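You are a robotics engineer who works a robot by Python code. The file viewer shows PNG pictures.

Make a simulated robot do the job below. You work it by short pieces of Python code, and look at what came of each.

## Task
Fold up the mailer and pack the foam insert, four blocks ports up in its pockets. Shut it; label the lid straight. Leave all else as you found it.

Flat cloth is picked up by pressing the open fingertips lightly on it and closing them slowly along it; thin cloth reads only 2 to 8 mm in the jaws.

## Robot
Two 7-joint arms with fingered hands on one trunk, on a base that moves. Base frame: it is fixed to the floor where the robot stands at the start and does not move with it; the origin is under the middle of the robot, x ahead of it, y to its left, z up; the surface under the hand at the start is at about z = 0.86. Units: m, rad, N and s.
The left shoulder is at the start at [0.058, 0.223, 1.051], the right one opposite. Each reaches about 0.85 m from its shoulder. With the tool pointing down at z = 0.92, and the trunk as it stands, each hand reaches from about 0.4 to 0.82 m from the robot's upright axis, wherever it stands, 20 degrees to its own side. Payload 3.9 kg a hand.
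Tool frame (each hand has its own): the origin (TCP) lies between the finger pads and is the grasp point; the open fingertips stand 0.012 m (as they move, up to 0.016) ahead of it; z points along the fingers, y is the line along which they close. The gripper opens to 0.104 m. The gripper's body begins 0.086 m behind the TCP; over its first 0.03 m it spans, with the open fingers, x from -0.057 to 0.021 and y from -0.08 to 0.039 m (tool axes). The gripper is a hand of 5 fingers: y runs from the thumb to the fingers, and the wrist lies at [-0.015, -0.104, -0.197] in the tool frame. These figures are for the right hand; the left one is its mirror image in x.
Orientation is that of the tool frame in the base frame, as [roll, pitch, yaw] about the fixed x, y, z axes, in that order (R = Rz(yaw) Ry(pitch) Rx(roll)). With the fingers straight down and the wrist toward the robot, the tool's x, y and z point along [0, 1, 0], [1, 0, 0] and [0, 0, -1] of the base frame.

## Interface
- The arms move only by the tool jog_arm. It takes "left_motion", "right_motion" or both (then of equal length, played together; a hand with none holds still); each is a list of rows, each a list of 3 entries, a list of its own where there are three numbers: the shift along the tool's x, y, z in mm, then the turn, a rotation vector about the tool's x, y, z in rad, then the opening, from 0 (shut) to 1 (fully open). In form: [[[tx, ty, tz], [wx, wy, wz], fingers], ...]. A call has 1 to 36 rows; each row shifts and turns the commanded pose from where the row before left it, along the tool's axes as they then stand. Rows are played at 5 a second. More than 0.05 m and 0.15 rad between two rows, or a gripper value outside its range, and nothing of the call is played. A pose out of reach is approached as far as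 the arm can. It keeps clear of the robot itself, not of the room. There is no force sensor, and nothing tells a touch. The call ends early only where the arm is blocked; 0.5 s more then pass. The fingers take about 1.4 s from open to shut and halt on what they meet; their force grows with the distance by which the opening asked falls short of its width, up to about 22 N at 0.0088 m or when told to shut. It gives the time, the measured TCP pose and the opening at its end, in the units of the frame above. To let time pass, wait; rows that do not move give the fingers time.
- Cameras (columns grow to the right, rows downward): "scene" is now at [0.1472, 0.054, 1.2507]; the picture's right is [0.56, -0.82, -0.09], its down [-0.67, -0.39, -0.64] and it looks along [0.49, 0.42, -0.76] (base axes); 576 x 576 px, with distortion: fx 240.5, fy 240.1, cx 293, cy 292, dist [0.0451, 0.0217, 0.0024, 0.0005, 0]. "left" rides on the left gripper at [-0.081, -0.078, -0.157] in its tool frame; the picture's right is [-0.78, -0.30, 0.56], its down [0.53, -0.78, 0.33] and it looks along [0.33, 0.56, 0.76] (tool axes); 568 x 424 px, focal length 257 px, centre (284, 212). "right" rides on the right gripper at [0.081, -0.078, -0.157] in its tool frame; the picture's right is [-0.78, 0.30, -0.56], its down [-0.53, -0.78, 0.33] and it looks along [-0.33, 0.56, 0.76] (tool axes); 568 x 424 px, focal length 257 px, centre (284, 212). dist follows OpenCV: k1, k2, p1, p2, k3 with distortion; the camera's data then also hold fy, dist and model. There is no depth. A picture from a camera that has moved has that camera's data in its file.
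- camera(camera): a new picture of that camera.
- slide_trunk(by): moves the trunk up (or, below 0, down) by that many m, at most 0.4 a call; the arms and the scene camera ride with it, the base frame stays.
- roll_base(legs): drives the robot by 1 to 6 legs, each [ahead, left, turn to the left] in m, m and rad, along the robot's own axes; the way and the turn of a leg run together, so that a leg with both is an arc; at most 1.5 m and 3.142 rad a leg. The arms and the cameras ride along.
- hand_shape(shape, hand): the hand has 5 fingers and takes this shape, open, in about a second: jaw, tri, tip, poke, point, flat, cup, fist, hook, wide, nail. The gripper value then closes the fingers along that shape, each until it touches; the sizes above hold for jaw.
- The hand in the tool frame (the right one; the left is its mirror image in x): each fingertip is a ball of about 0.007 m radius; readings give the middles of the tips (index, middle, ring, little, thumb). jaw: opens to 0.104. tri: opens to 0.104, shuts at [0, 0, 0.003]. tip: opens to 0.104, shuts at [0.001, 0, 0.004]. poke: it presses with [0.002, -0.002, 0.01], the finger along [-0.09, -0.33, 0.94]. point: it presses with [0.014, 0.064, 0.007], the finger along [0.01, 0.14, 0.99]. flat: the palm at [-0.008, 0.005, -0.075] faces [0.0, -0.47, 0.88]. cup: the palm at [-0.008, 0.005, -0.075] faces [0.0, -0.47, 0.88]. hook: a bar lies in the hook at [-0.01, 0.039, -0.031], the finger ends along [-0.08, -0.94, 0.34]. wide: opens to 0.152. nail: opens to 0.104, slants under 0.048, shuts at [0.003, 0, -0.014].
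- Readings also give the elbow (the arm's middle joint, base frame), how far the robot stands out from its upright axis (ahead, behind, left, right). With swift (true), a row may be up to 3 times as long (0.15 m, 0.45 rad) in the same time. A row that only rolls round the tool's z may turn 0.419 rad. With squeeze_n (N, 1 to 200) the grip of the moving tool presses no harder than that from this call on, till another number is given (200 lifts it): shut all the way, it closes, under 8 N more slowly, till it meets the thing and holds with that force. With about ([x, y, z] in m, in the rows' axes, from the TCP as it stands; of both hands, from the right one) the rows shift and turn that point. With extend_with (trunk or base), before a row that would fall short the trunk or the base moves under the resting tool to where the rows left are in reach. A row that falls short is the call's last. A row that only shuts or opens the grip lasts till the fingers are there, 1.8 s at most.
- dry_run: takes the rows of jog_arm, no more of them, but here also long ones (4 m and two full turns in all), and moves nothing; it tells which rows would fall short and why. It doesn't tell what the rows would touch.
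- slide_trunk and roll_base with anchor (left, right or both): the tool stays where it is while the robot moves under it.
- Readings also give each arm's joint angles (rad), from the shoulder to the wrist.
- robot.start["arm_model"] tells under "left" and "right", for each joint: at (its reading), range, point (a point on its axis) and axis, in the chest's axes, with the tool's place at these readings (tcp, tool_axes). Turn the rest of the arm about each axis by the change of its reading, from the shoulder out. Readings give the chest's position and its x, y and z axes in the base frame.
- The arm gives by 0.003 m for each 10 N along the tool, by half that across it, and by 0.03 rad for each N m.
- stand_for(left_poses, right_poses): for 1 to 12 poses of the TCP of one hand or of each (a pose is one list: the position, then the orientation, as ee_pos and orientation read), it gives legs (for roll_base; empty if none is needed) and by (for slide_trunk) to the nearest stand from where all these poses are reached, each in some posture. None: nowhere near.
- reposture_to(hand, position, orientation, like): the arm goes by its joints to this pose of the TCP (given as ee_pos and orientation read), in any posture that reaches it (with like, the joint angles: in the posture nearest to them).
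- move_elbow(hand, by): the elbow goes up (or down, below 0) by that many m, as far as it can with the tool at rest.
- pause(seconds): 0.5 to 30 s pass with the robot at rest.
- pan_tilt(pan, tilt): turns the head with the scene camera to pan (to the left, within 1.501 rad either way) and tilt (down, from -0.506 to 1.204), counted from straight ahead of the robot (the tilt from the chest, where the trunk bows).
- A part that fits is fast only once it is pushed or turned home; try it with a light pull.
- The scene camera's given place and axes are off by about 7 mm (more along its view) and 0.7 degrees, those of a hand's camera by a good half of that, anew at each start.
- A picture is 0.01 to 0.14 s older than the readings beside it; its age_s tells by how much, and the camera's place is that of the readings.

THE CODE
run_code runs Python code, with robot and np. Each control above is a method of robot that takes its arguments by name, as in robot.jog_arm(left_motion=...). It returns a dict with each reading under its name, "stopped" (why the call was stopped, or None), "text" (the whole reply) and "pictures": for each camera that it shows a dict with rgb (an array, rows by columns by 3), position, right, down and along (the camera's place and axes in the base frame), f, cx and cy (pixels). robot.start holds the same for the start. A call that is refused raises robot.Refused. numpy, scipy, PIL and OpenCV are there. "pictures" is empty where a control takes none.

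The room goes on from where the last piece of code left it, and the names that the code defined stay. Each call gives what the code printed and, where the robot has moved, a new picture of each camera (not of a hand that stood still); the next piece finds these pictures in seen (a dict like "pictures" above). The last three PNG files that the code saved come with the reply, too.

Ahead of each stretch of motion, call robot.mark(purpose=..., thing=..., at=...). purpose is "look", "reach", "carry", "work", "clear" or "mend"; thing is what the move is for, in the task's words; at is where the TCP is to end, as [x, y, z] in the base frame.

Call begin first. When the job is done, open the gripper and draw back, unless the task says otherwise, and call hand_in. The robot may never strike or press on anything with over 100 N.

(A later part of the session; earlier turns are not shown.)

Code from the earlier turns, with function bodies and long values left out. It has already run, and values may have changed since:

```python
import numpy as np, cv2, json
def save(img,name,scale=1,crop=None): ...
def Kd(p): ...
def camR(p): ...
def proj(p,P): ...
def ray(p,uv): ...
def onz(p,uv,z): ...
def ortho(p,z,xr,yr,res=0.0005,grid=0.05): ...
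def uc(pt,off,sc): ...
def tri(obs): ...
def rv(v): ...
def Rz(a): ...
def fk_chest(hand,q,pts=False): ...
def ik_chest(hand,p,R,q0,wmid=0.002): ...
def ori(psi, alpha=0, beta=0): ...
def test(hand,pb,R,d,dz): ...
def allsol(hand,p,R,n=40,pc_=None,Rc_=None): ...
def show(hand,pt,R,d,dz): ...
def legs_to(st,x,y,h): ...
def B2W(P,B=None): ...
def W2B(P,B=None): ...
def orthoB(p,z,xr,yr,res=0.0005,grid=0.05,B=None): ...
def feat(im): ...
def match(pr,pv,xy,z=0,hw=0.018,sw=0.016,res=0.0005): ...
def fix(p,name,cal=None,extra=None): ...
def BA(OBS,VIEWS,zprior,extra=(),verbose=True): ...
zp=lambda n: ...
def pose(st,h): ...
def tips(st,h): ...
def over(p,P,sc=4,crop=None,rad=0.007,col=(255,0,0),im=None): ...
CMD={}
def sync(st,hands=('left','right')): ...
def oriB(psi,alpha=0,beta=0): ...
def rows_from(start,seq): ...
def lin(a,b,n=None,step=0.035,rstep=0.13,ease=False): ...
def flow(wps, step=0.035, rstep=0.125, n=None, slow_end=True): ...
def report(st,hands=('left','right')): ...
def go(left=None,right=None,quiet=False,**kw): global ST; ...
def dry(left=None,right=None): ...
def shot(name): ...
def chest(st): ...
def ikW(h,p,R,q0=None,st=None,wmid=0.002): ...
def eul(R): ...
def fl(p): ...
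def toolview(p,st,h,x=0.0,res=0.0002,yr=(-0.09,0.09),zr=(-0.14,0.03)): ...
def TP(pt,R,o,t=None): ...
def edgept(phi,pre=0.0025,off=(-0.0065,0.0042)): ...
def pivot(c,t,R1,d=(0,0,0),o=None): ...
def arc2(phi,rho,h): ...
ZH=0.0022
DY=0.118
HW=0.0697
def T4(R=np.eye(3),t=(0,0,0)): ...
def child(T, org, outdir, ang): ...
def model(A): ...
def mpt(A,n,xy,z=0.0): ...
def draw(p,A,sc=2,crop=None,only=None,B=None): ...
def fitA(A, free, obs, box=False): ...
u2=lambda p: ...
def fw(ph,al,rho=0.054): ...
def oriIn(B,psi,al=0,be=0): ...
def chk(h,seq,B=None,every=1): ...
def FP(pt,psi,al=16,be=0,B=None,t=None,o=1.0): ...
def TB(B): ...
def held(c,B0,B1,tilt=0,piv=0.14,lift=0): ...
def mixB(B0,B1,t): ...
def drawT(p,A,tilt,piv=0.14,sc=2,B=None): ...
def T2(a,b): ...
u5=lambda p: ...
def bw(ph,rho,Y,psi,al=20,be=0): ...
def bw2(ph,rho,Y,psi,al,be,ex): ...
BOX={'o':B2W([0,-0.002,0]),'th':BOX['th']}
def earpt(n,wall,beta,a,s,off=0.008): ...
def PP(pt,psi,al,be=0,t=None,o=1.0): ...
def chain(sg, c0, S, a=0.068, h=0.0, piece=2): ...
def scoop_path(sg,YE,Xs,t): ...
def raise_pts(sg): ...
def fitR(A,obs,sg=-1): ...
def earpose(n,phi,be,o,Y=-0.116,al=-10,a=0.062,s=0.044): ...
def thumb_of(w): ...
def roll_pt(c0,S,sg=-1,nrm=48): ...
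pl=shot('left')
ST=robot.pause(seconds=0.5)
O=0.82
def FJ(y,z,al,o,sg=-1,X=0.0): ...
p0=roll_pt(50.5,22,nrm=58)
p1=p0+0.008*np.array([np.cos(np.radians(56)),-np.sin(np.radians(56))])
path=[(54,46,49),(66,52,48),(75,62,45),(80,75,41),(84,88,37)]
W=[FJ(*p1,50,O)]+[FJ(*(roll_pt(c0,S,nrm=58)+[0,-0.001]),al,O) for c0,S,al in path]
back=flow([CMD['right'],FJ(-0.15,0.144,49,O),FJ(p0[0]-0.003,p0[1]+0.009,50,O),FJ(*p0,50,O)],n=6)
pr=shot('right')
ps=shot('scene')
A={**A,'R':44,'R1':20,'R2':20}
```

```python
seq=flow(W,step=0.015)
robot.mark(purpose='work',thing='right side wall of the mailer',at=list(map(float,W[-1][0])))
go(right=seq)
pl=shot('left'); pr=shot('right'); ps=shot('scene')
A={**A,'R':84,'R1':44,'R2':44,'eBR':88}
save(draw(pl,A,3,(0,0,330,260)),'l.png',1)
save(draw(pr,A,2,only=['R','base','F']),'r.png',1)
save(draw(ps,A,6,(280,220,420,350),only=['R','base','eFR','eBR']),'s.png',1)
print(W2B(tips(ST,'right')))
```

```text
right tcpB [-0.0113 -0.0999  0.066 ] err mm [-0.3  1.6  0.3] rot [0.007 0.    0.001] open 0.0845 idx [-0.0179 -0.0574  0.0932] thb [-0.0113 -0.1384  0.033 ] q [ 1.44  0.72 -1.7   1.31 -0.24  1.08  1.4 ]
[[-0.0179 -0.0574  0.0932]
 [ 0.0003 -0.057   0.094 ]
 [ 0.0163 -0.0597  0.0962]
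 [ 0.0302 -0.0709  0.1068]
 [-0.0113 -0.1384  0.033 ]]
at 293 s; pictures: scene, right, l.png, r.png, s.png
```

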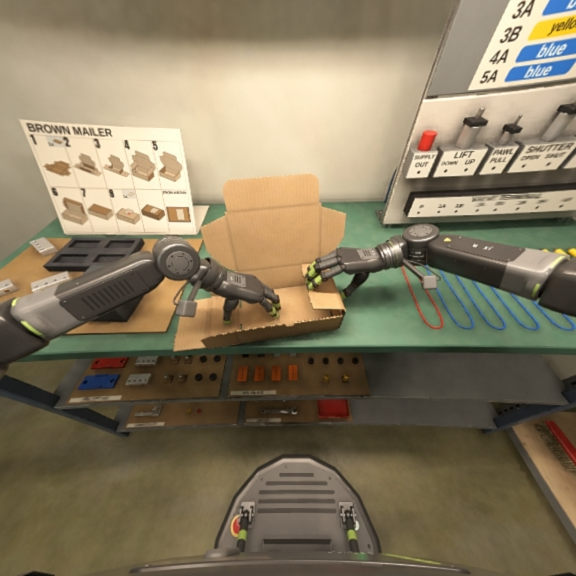

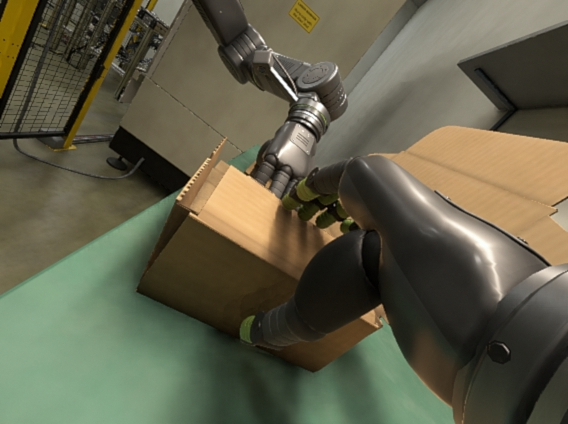

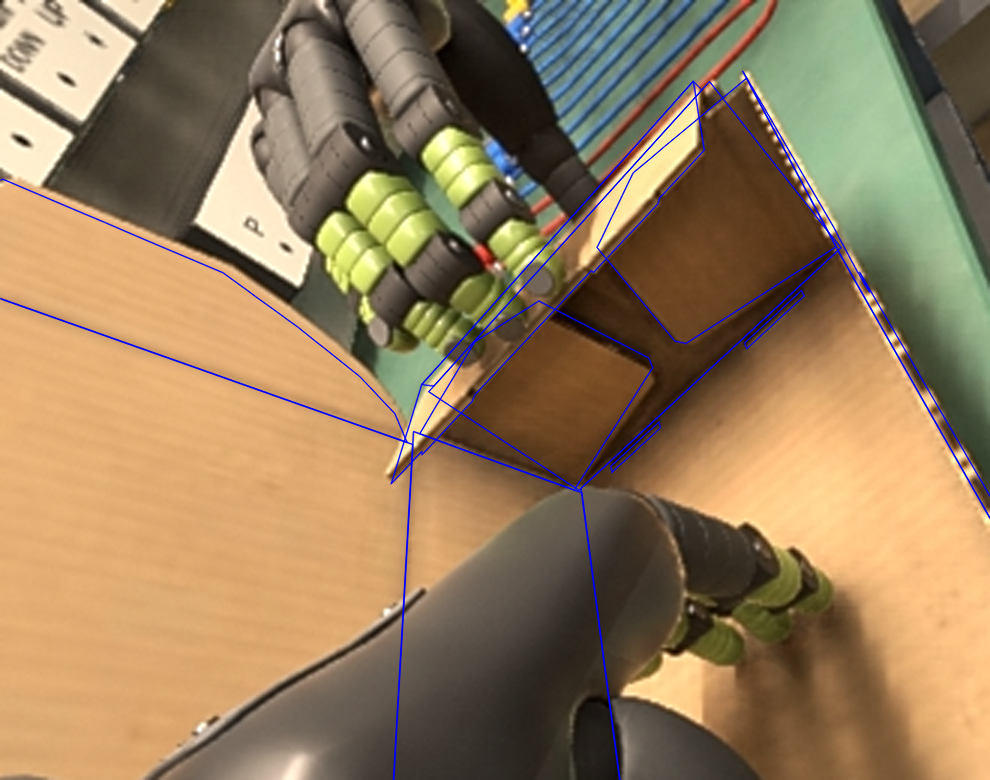

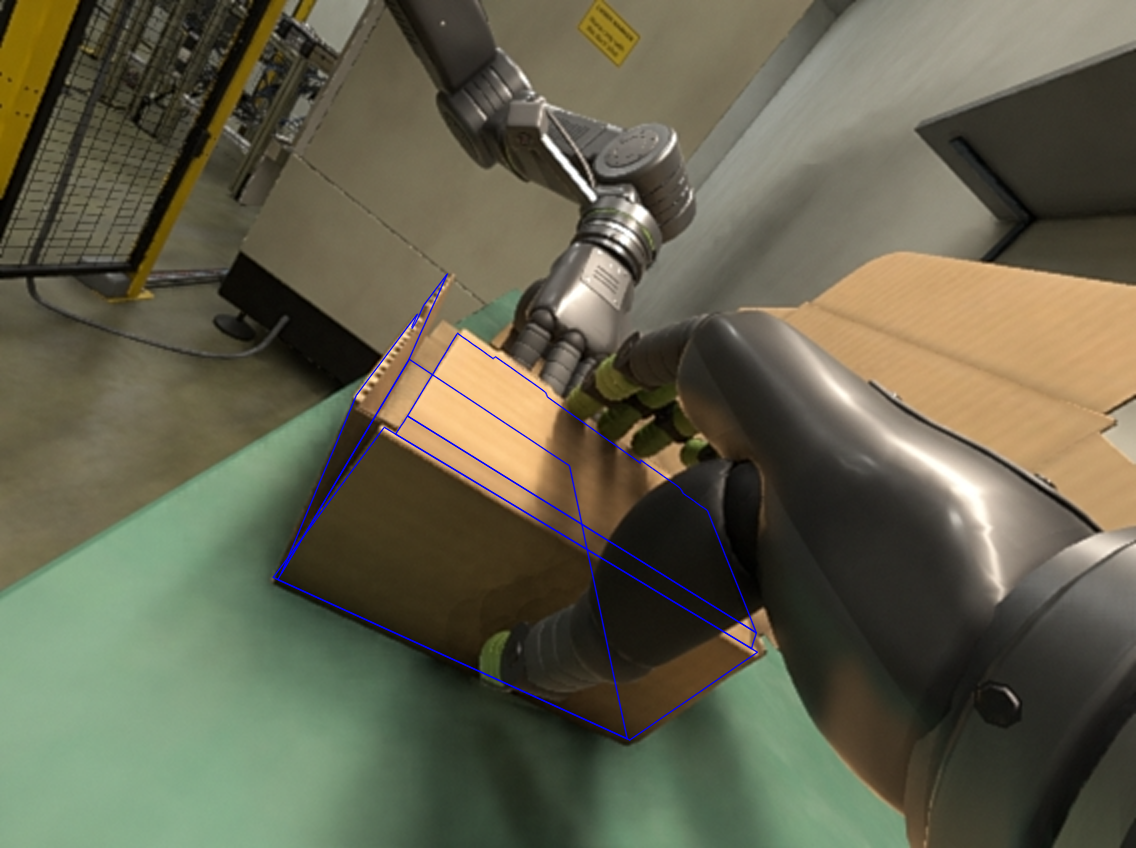

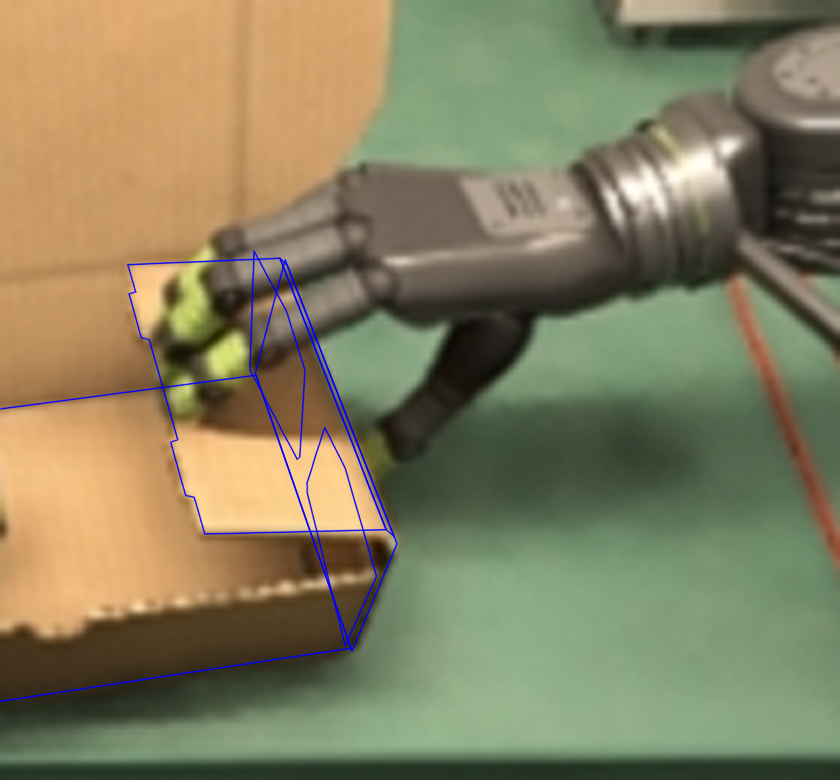

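```python
def pinch_pose(c0,S,a,zt,sg=-1,X=0.0):
    f=chain(sg,c0,S,a,0.0082); t=chain(sg,c0,0,(zt-ZH)/np.sin(np.radians(c0)),0.0082,0)
    d=f-t; D=np.hypot(*d); al=np.degrees(np.arctan2(d[1],-sg*d[0])); o=(D-0.0155)/0.104
    return FJ(f[0],f[1],al,o,sg,X),al,o
KEY=np.array([(84,88,0.0645,0.033),(86,95,0.0635,0.033),(87,101,0.058,0.033),(88,107,0.052,0.033),(88.5,120,0.0505,0.033),(89,135,0.049,0.031),(89.5,150,0.048,0.028),(90,165,0.047,0.026),(90,177,0.046,0.024)])
def pinch_rows(KEY,o_list,sg=-1):
    u=np.linspace(0,len(KEY)-1,400); K=np.array([np.interp(u,np.arange(len(KEY)),KEY[:,i]) for i in range(4)]).T
    P=[pinch_pose(*k,sg) for k in K]; oo=np.array([p[2] for p in P]); out=[]
    for o in o_list:
        i=np.argmin(abs(oo-o)); out.append(P[i][0]); print(np.round(K[i],4),'al %.1f o %.3f'%P[i][1:],W2B(P[i][0][0]))
    return out
for k in KEY: print(k,pinch_pose(*k)[1:])
rowsA=pinch_rows(KEY,[0.725,0.68,0.63,0.58,0.53,0.475,0.42,0.37])
rowsB=pinch_rows(KEY,[0.31,0.25,0.19,0.14,0.10])
```

```text
[84.     88.      0.0645  0.033 ] (np.float64(41.3484878070682), np.float64(0.7532933825413202))
[86.     95.      0.0635  0.033 ] (np.float64(35.15845615577284), np.float64(0.7116284224168772))
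[ 87.    101.      0.058   0.033] (np.float64(32.561269632934554), np.float64(0.6394541496429247))
[ 88.    107.      0.052   0.033] (np.float64(30.84919452030382), np.float64(0.5661487515171277))
[ 88.5    120.       0.0505   0.033 ] (np.float64(23.340664456604717), np.float64(0.48524317726738886))
[ 89.    135.      0.049   0.031] (np.float64(16.61147243033596), np.float64(0.39197588616489437))
[ 89.5   150.      0.048   0.028] (np.float64(11.520505669071934), np.float64(0.2927329665424034))
[ 90.    165.      0.047   0.026] (np.float64(7.005907235609945), np.float64(0.18260848472101138))
[ 90.    177.      0.046   0.024] (np.float64(7.693091825297608), np.float64(0.09153221738604153))
[85.3634 92.7719  0.0638  0.033 ] al 37.1 o 0.725 [-0.011  -0.0946  0.0631]
[86.4436 97.6617  0.0611  0.033 ] al 33.9 o 0.679 [-0.011  -0.0944  0.06  ]
[ 87.1253 101.7519   0.0572   0.033 ] al 32.3 o 0.630 [-0.011  -0.0954  0.0578]
[ 87.807  105.8421   0.0532   0.033 ] al 31.1 o 0.580 [-0.011  -0.0968  0.0558]
[ 88.2243 112.8321   0.0513   0.033 ] al 27.5 o 0.531 [-0.011  -0.0974  0.0527]
[ 88.5551 121.6541   0.0503   0.0328] al 22.6 o 0.475 [-0.011  -0.0983  0.0488]
[ 88.8559 130.6767   0.0494   0.0316] al 18.5 o 0.420 [-0.011  -0.0998  0.0447]
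[ 89.1165 138.4962   0.0488   0.0303] al 15.3 o 0.370 [-0.011  -0.1014  0.0412]
[ 89.4173 147.5188   0.0482   0.0285] al 12.3 o 0.310 [-0.011  -0.1037  0.0374]
[ 89.698  155.9398   0.0476   0.0272] al 9.5 o 0.250 [-0.011  -0.1063  0.0346]
[ 89.9687 164.0602   0.0471   0.0261] al 7.2 o 0.190 [-0.011  -0.109   0.0323]
[ 90.     170.7444   0.0465   0.025 ] al 6.8 o 0.139 [-0.011  -0.1115  0.0308]
[ 90.     175.797    0.0461   0.0242] al 7.4 o 0.101 [-0.011  -0.1136  0.0299]
at 293 s; pictures: none, as the robot has not moved
```

```python
robot.mark(purpose='work',thing='right inner wall of the mailer',at=list(map(float,rowsB[-1][0])))
go(right=rowsA)
pl=shot('left'); pr=shot('right'); ps=shot('scene')
A={**A,'R':89,'R1':69,'R2':69,'eBR':90,'eFR':90}
save(draw(pl,A,3,(0,0,330,260)),'l.png',1)
save(draw(pr,A,2,only=['R','base','F']),'r.png',1)
save(draw(ps,A,6,(280,220,420,350),only=['R','base','F','B']),'s.png',1)
print(W2B(tips(ST,'right')))
```

```text
right tcpB [-0.0092 -0.0987  0.0543] err mm [ 1.8  2.7 13.1] rot [ 0.039 -0.012  0.001] open 0.0683 idx [-0.0152 -0.0557  0.0634] thb [-0.0089 -0.1331  0.0392] q [ 1.68  0.66 -1.92  1.42 -0.46  0.93  1.62]
[[-0.0152 -0.0557  0.0634]
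 [ 0.001  -0.0537  0.0657]
 [ 0.018  -0.0601  0.0668]
 [ 0.0331 -0.0625  0.0788]
 [-0.0089 -0.1331  0.0392]]
at 296 s; pictures: scene, right, l.png, r.png, s.png
```

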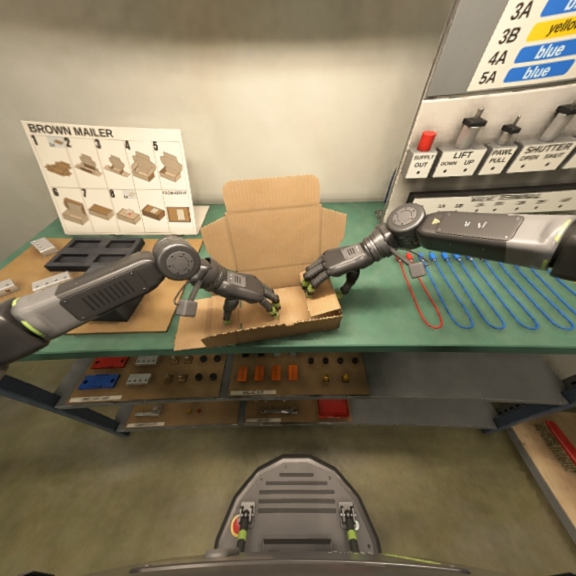

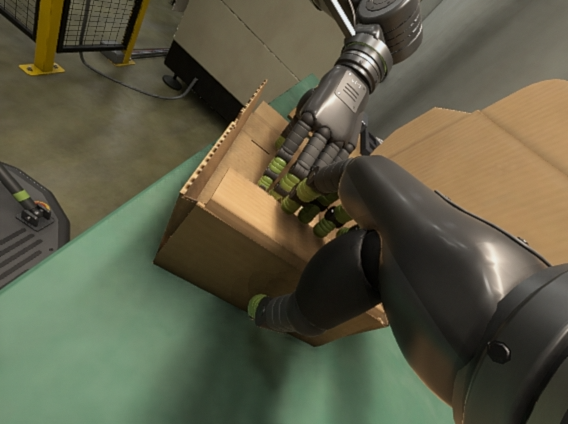

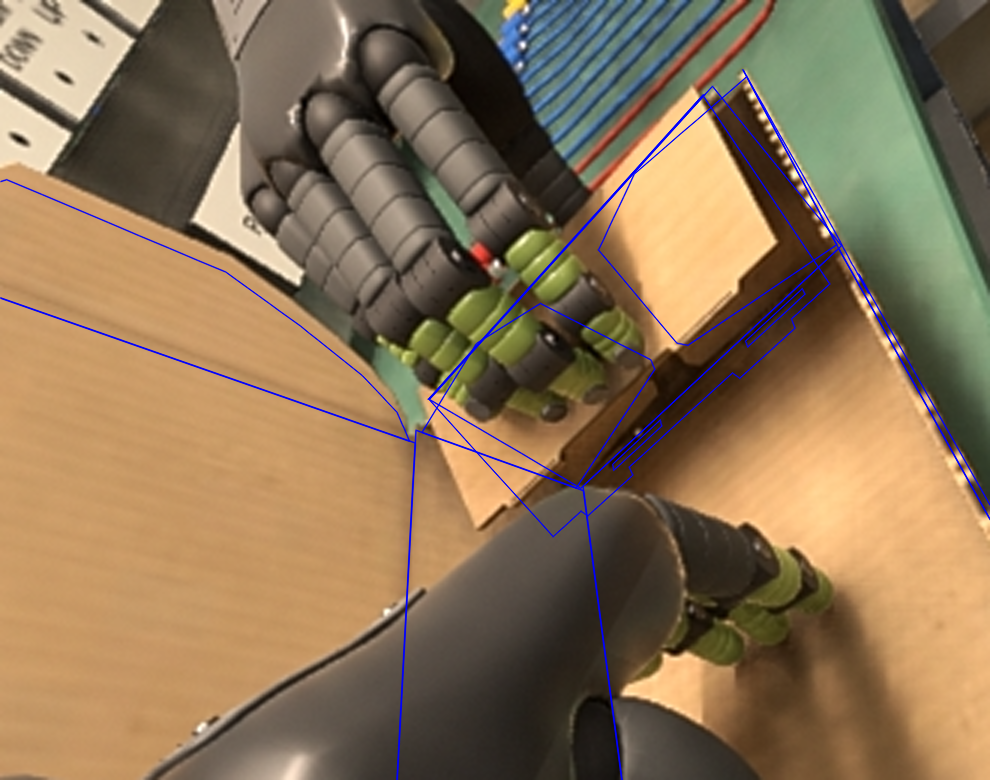

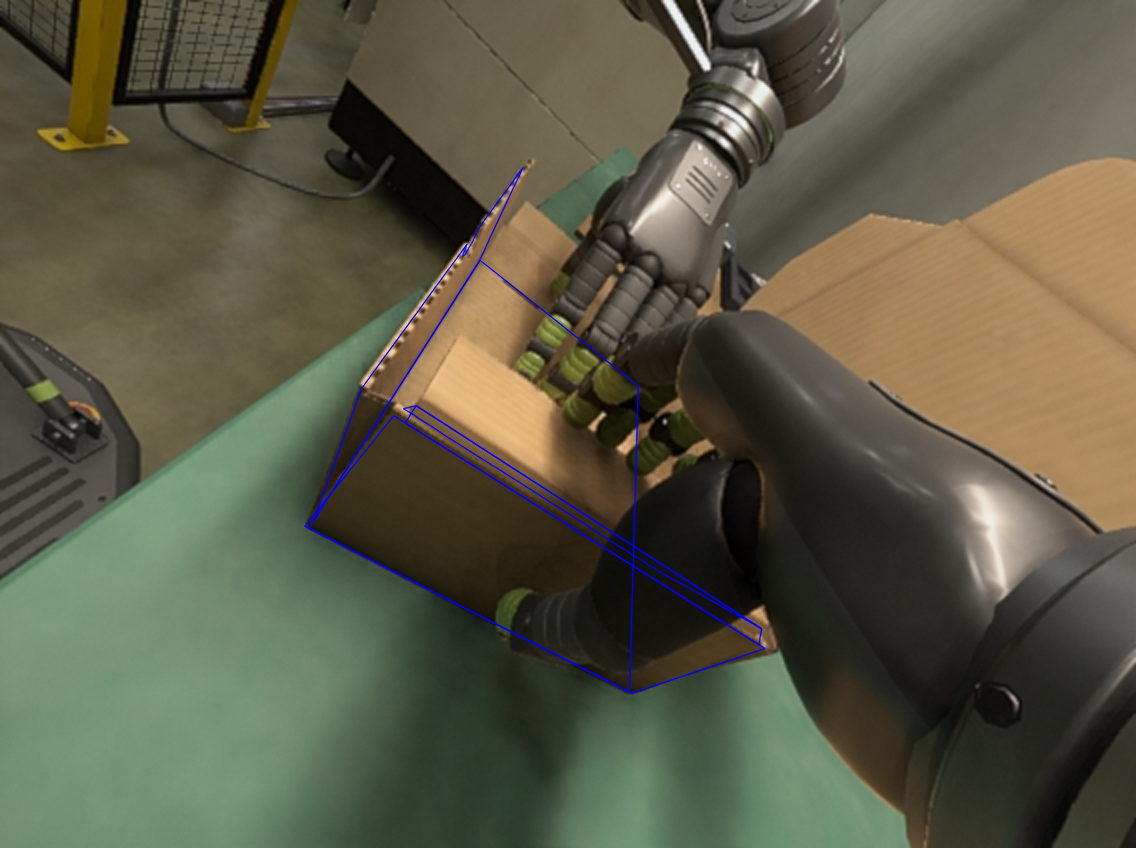

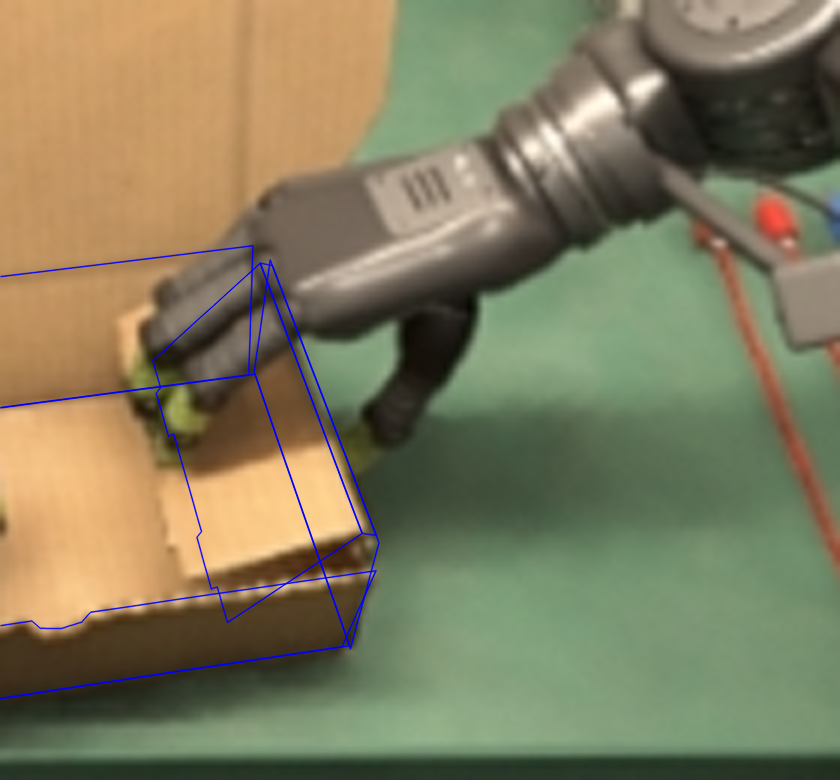

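```python
save(pr['rgb'],'r.png',8,(140,150,260,275))
save(pl['rgb'],'l.png',5,(100,0,300,200))
save(ps['rgb'],'s.png',10,(290,250,370,340))
A2=fitR({**A,'R':86,'R1':55,'R2':55},[(pl,'R2',(0.068,-0.072),0.0,uc((777,242),(0,0),3)),(pl,'R2',(0.068,0.072),0.0,uc((478,527),(0,0),3)),(pr,'R2',(0.068,-0.072),0.0,u2((458,338))),(pr,'R',(0.0705,0.078),0.0,u2((775,650))),(pr,'R',(0.0705,-0.078),0.0,u2((392,405)))])
```

```text
c0,S [ 89.1 107.4] res [ 1.2 -0.3  0.1  2.2 -0.7 -1.8 -5.3 -1.2  0.8  4.9]
at 296 s; pictures: r.png, l.png, s.png
```

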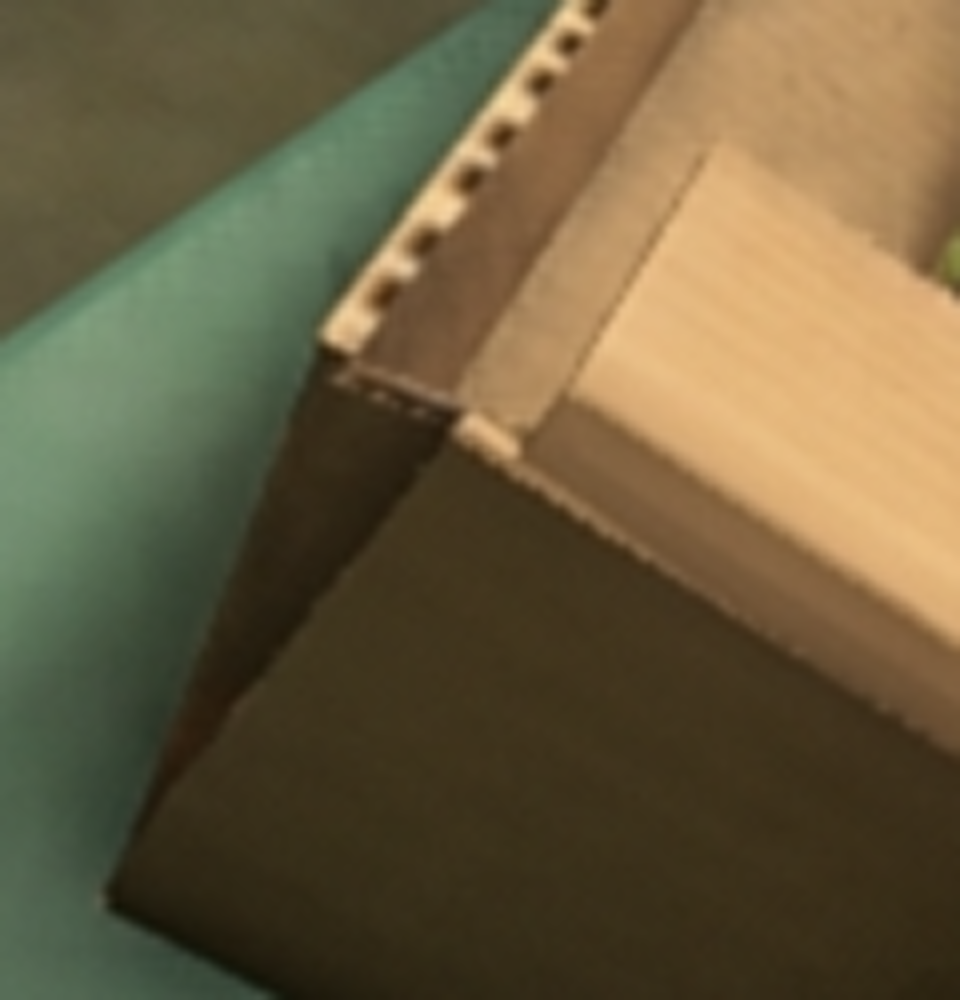

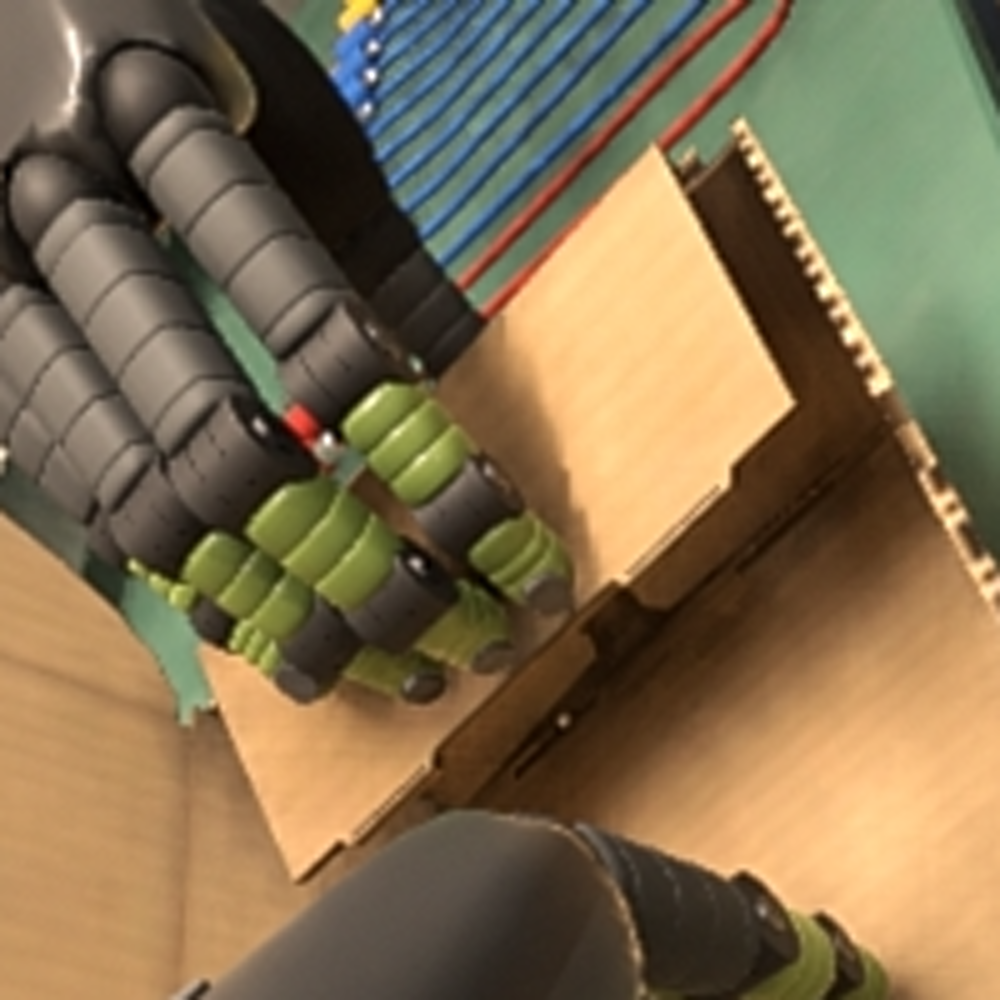

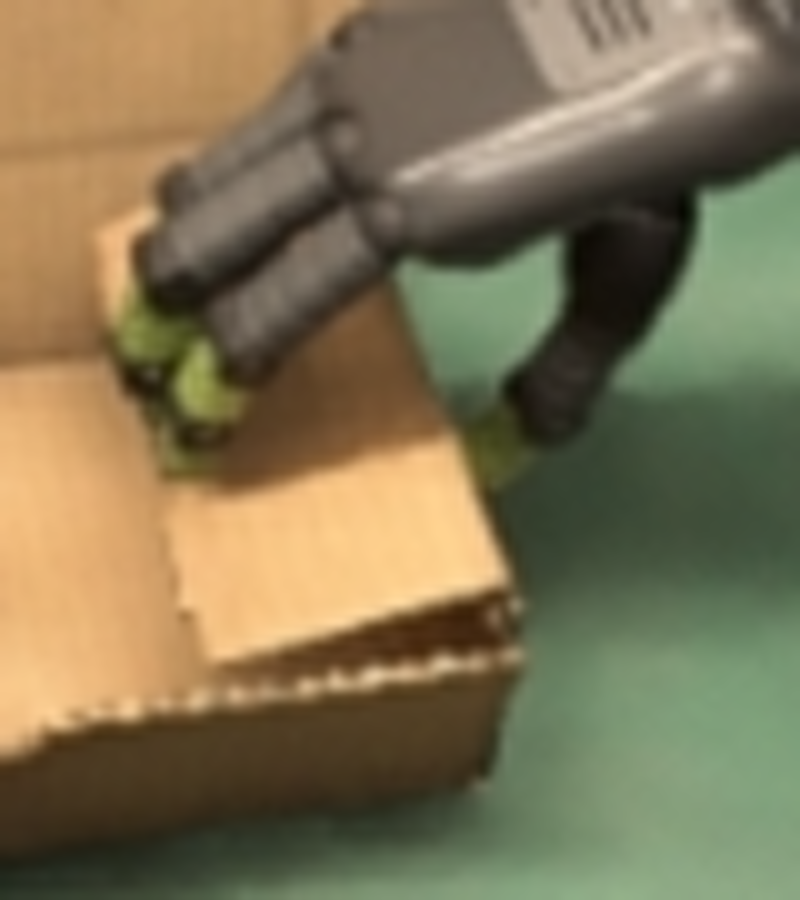

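```python
ST=robot.pause(seconds=2); report(ST); print(W2B(tips(ST,'right')))
pl2=shot('left'); pr2=shot('right')
save(np.concatenate([pl['rgb'][:260,:330],pl2['rgb'][:260,:330]],1),'l.png',2)
save(np.concatenate([pr['rgb'][60:360,130:430],pr2['rgb'][60:360,130:430]],1),'r.png',2)
```

```text
left tcpB [-0.0175  0.084   0.0135] err mm [ 0.5 -1.   7. ] rot [-0.029 -0.015  0.006] open 0.0948 idx [-0.0226  0.0261  0.0111] thb [-0.0175  0.1427  0.0117] q [ 1.17  0.8  -1.23  1.81  1.57 -1.05 -0.53]
right tcpB [-0.0091 -0.099   0.054 ] err mm [ 1.9  2.4 12.8] rot [ 0.041 -0.012  0.002] open 0.0683 idx [-0.0152 -0.056   0.0632] thb [-0.0088 -0.1333  0.0388] q [ 1.68  0.66 -1.92  1.42 -0.46  0.93  1.62]
[[-0.0152 -0.056   0.0632]
 [ 0.0011 -0.054   0.0655]
 [ 0.0179 -0.06    0.0671]
 [ 0.0332 -0.0628  0.0786]
 [-0.0088 -0.1333  0.0388]]
at 300 s; pictures: scene, l.png, r.png
```

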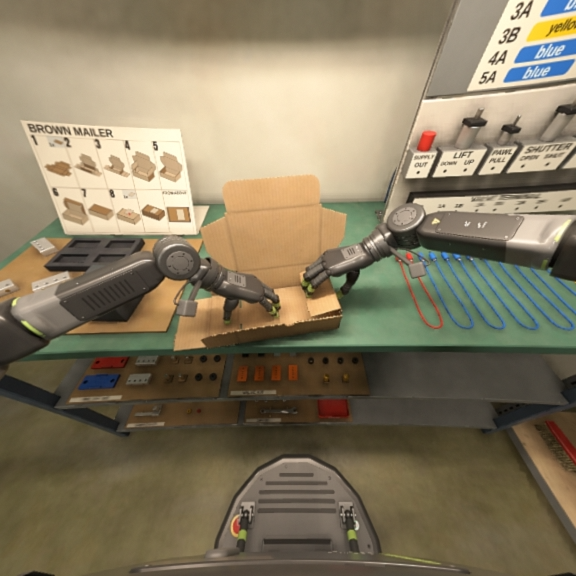

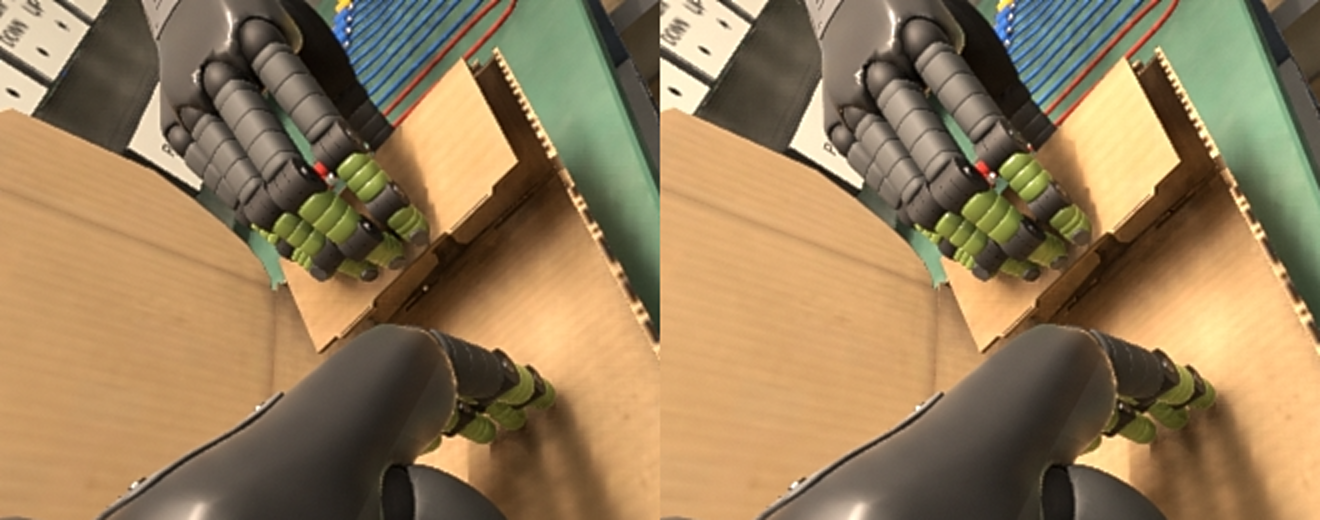

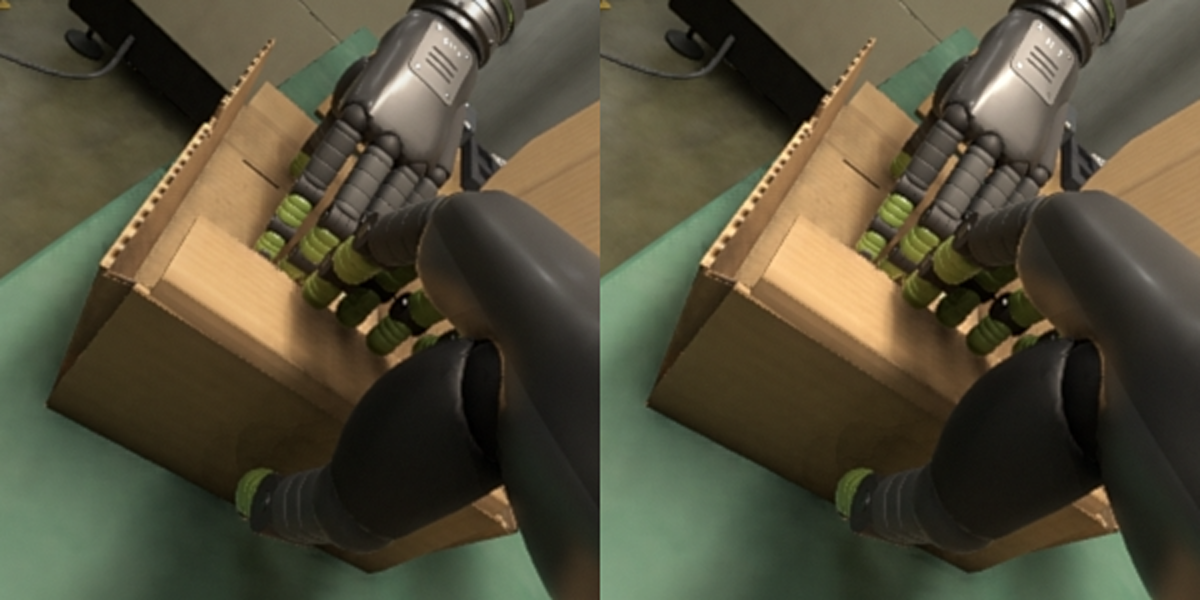

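```python
def force(h,st=None):
    st=st or ST; p,R=pose(st,h); e=(p-CMD[h][0])*1000; z=R[:,2]
    C=0.15*np.eye(3)+0.15*np.outer(z,z); return np.round(np.linalg.solve(C,e)@Rz(BOX['th']),1)
print(force('right'),force('left'))
tgt=[B2W((-0.0098,-0.0985,0.0488)),oriB(90,16.3),0.70]
robot.mark(purpose='mend',thing='right inner wall of the mailer',at=list(map(float,tgt[0])))
seq=lin(CMD['right'][:2]+[0.70],tgt,n=3)
go(right=seq)
print(force('right'),W2B(tips(ST,'right')))
pl=shot('left'); pr=shot('right')
A,_=fitA({**A2,'eFR':97,'eBR':97},['F','B'],[(pl,'F',(HW,0.115),uc((738,124),(100,0),5)),(pl,'DR',(0.061,0.067),np.array([7,54.5]))])
save(draw(pl,A,3,(0,0,330,260)),'l.png',1)
# left hand: wide grip on the two flat left ears
def WL(Xt,al,z=0.051,Y=0.167,be=-20,o=1.0):
    R=oriB(0,al,be); return [B2W((Xt,Y,z))-R@np.array([0,-0.083,-0.013]),R,o]
l1=[B2W((-0.018,0.083,0.05)),oriB(-90,0),1.0]; l2=[B2W((-0.02,0.12,0.115)),oriB(-65,4,-5),1.0]; l3=[B2W((-0.02,0.19,0.135)),oriB(-15,12,-16),1.0]
sA=flow([CMD['left'],l1,l2,l3,WL(-0.099,14,0.095,0.183)],step=0.035)
sB=flow([sA[-1],WL(-0.099,14,0.055,0.168),WL(-0.09,12),WL(-0.068,8),WL(-0.067,0),WL(-0.083,0)],step=0.015)
dry(left=sA+sB); chk('left',sA+sB,every=4)
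```

```text
[13.1 27.8 48.9] [ 3.8 -7.1 23.4]
right tcpB [-0.0092 -0.0988  0.0549] err mm [ 0.6 -0.3  6.1] rot [ 0.017 -0.006  0.003] open 0.0742 idx [-0.0153 -0.0558  0.0639] thb [-0.0093 -0.1414  0.0382] q [ 1.68  0.65 -1.92  1.42 -0.46  0.93  1.64]
[ 3.8  3.8 21.8] [[-0.0153 -0.0558  0.0639]
 [ 0.0025 -0.0535  0.0651]
 [ 0.0177 -0.0573  0.0685]
 [ 0.0333 -0.0596  0.0815]
 [-0.0093 -0.1414  0.0382]]
fit {'F': np.float64(80.6), 'B': np.float64(82.3)} res [ 0.7  0.9 71.1 29.9]
every row is in reach
left fingertips at the last pose, as now bent (base frame): [[0.459, 0.078, 0.899], [0.453, 0.093, 0.892], [0.447, 0.108, 0.89], [0.437, 0.127, 0.903], [0.348, 0.038, 0.898]]
0 [ 1.19  0.79 -1.19  1.8   1.59 -1.12 -0.52] e0.0000 el [-0.29  0.44  0.2 ] wr [-0.1   0.2   0.23]
4 [ 1.29  0.97 -1.14  1.98  1.58 -1.09 -0.06] e0.0000 el [-0.32  0.48  0.24] wr [-0.14  0.24  0.3 ]
8 [ 1.2   1.18 -1.04  2.18  1.34 -0.98  0.45] e0.0000 el [-0.38  0.51  0.25] wr [-0.2   0.28  0.3 ]
12 [ 1.12  1.31 -1.    2.36  0.99 -1.01  1.07] e0.0000 el [-0.42  0.53  0.26] wr [-0.25  0.29  0.3 ]
16 [ 0.97  1.21 -1.03  2.45  0.53 -1.25  1.6 ] e0.0000 el [-0.4   0.52  0.22] wr [-0.27  0.25  0.25]
20 [ 0.77  1.09 -0.96  2.38  0.4  -1.24  1.56] e0.0000 el [-0.4   0.5   0.18] wr [-0.26  0.23  0.21]
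24 [ 1.02  1.07 -1.13  2.18  0.75 -1.14  1.42] e0.0000 el [-0.37  0.5   0.2 ] wr [-0.2   0.25  0.22]
25 [ 1.01  1.09 -1.13  2.22  0.74 -1.15  1.44] e0.0000 el [-0.37  0.5   0.2 ] wr [-0.21  0.25  0.22]
at 303 s; pictures: scene, right, l.png
```

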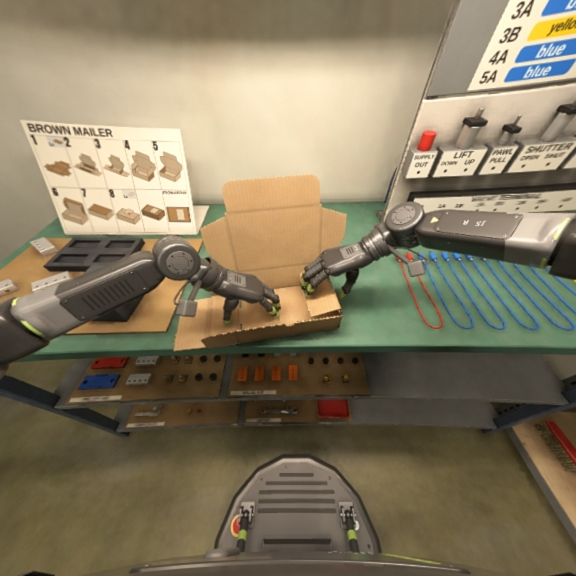

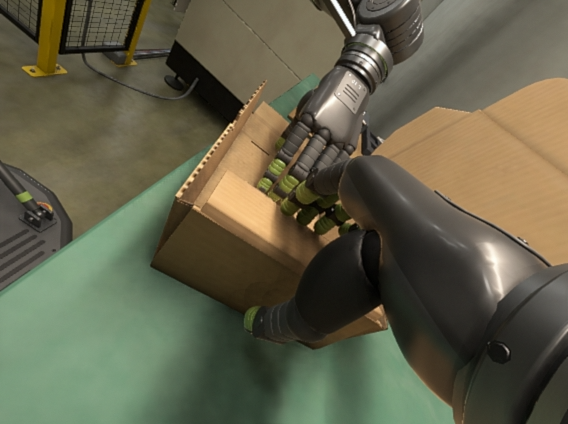

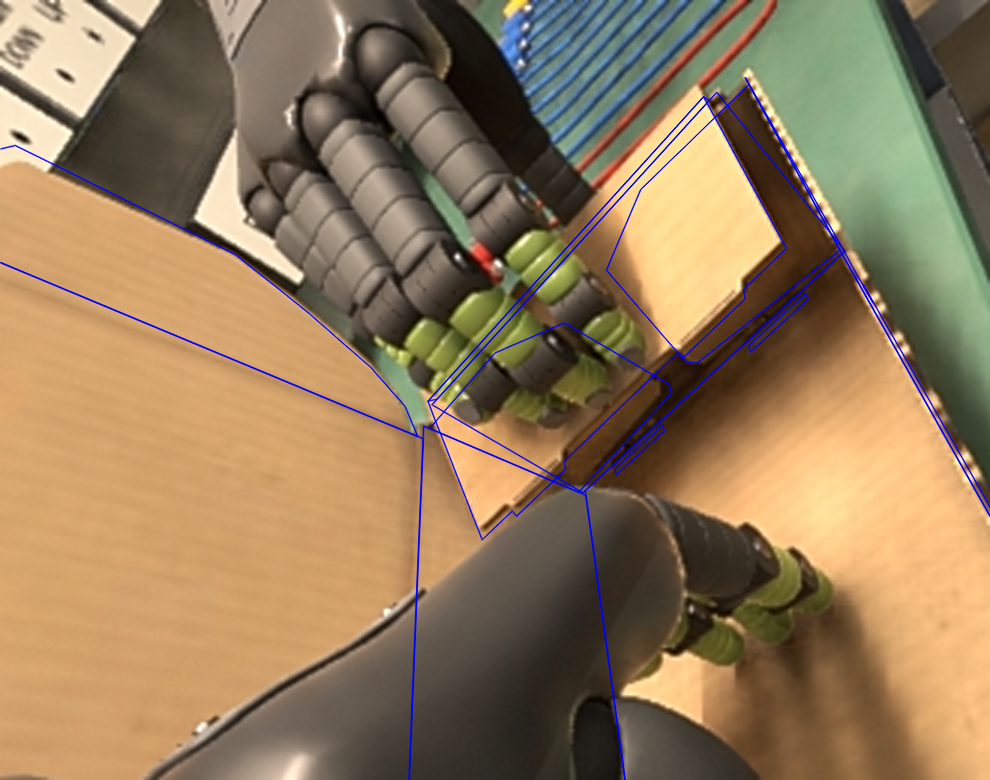

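```python
robot.mark(purpose='mend',thing='front and back walls of the mailer',at=list(map(float,sB[-1][0])))
go(left=sA)
ST=robot.hand_shape(shape='wide',hand='left'); CMD['left'][2]=1.0
report(ST); print(ST['left_fingertips'],ST['left_opening']); print(W2B(tips(ST,'left')),force('right'))
pl=shot('left'); pr=shot('right'); ps=shot('scene')
A={**A,'F':80.3,'B':80}
save(draw(pl,A,2),'l.png',1)
save(draw(ps,A,4,(140,160,400,370)),'s.png',1)
```

```text
left tcpB [-0.0148  0.1841  0.1025] err mm [ 0.5 -1.4  0.5] rot [ 0.     0.002 -0.001] open 0.0946 idx [0.0421 0.1826 0.1145] thb [-0.0716  0.1793  0.0883] q [ 1.06  1.21 -1.11  2.46  0.54 -1.26  1.63]
left tcpB [-0.015   0.1842  0.1025] err mm [ 0.4 -1.4  0.5] rot [ 0.     0.002 -0.002] open 0.1503 idx [0.0613 0.1896 0.1355] thb [-0.0991  0.1817  0.0962] q [ 1.06  1.21 -1.11  2.46  0.54 -1.26  1.63]
right tcpB [-0.0088 -0.0964  0.0539] err mm [1.  2.1 5.1] rot [ 0.021 -0.007  0.001] open 0.0711 idx [-0.015  -0.0541  0.0641] thb [-0.0089 -0.1389  0.037 ] q [ 1.69  0.66 -1.92  1.43 -0.46  0.92  1.64]
[[-0.0061, 0.0819, -0.0136], [0.0114, 0.0813, -0.0105], [0.0257, 0.0782, -0.015], [0.045, 0.0741, -0.0334], [-0.0003, -0.0833, -0.0136]] 0.1503
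[[ 0.0613  0.1896  0.1355]
 [ 0.0615  0.2049  0.1265]
 [ 0.0574  0.2196  0.125 ]
 [ 0.049   0.2435  0.1343]
 [-0.0991  0.1817  0.0962]] [ 7.  18.2 20.6]
at 309 s; pictures: scene, left, l.png, s.png
```

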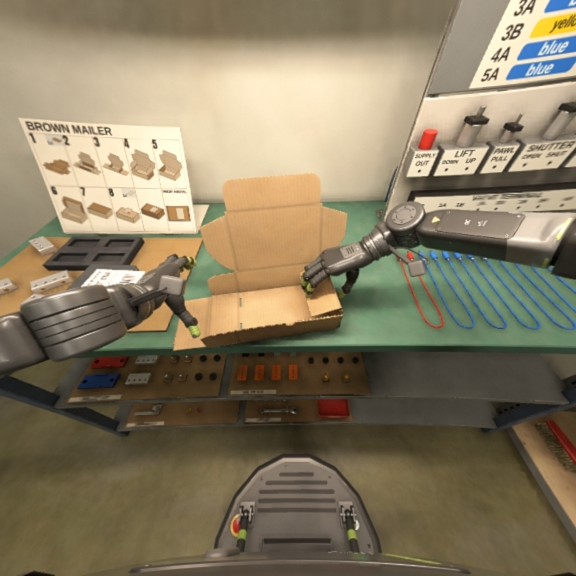

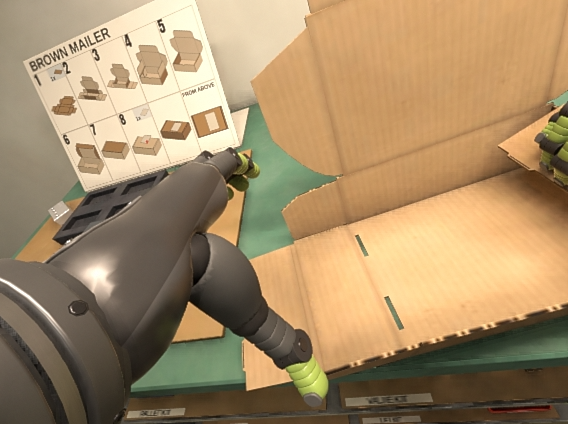

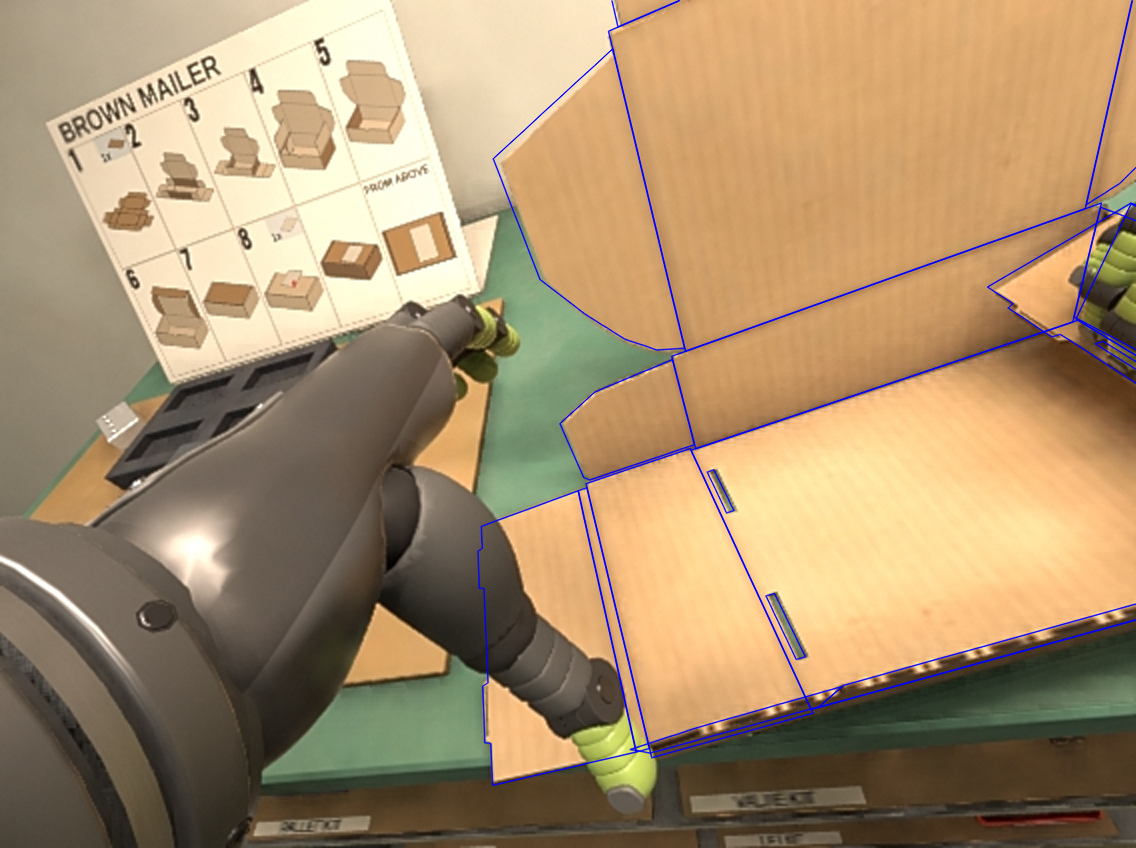

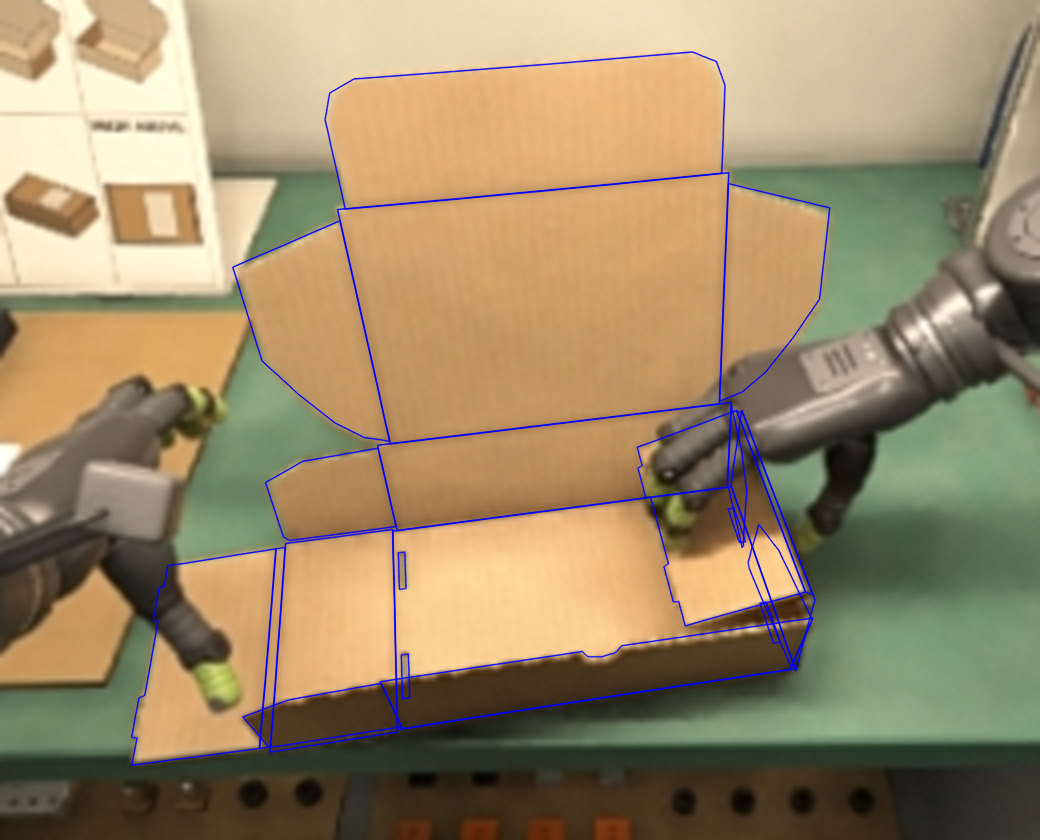

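```python
sB=flow([CMD['left'],WL(-0.100,14,0.060,0.169),WL(-0.092,13,0.051,0.168),WL(-0.068,10,0.051,0.167),WL(-0.066,5,0.051,0.167),WL(-0.069,0,0.051,0.167),WL(-0.082,0,0.051,0.167)],step=0.014,rstep=0.08)
print(len(sB))
go(left=sB)
print(W2B(tips(ST,'left')),force('right'),force('left'))
pl=shot('left'); pr=shot('right'); ps=shot('scene')
save(draw(pl,{**A,'eFL':15,'eBL':10},2),'l.png',1)
save(draw(ps,{**A,'eFL':15,'eBL':10},4,(140,160,400,370)),'s.png',1)
```

```text
10
left tcpB [0.0023 0.1615 0.0396] err mm [ 1.3 -1.   0.8] rot [ 0.003  0.001 -0.001] open 0.1519 idx [0.0846 0.161  0.0553] thb [-0.0814  0.1675  0.0539] q [ 1.05  1.08 -1.17  2.22  0.74 -1.15  1.46]
[[ 0.0846  0.161   0.0553]
 [ 0.0859  0.1758  0.0476]
 [ 0.0865  0.1926  0.0462]
 [ 0.0806  0.2176  0.0596]
 [-0.0814  0.1675  0.0539]] [12.3  2.3 -7. ] [ 8.9 -7.4  4.1]
at 312 s; pictures: scene, right, left, l.png, s.png
```

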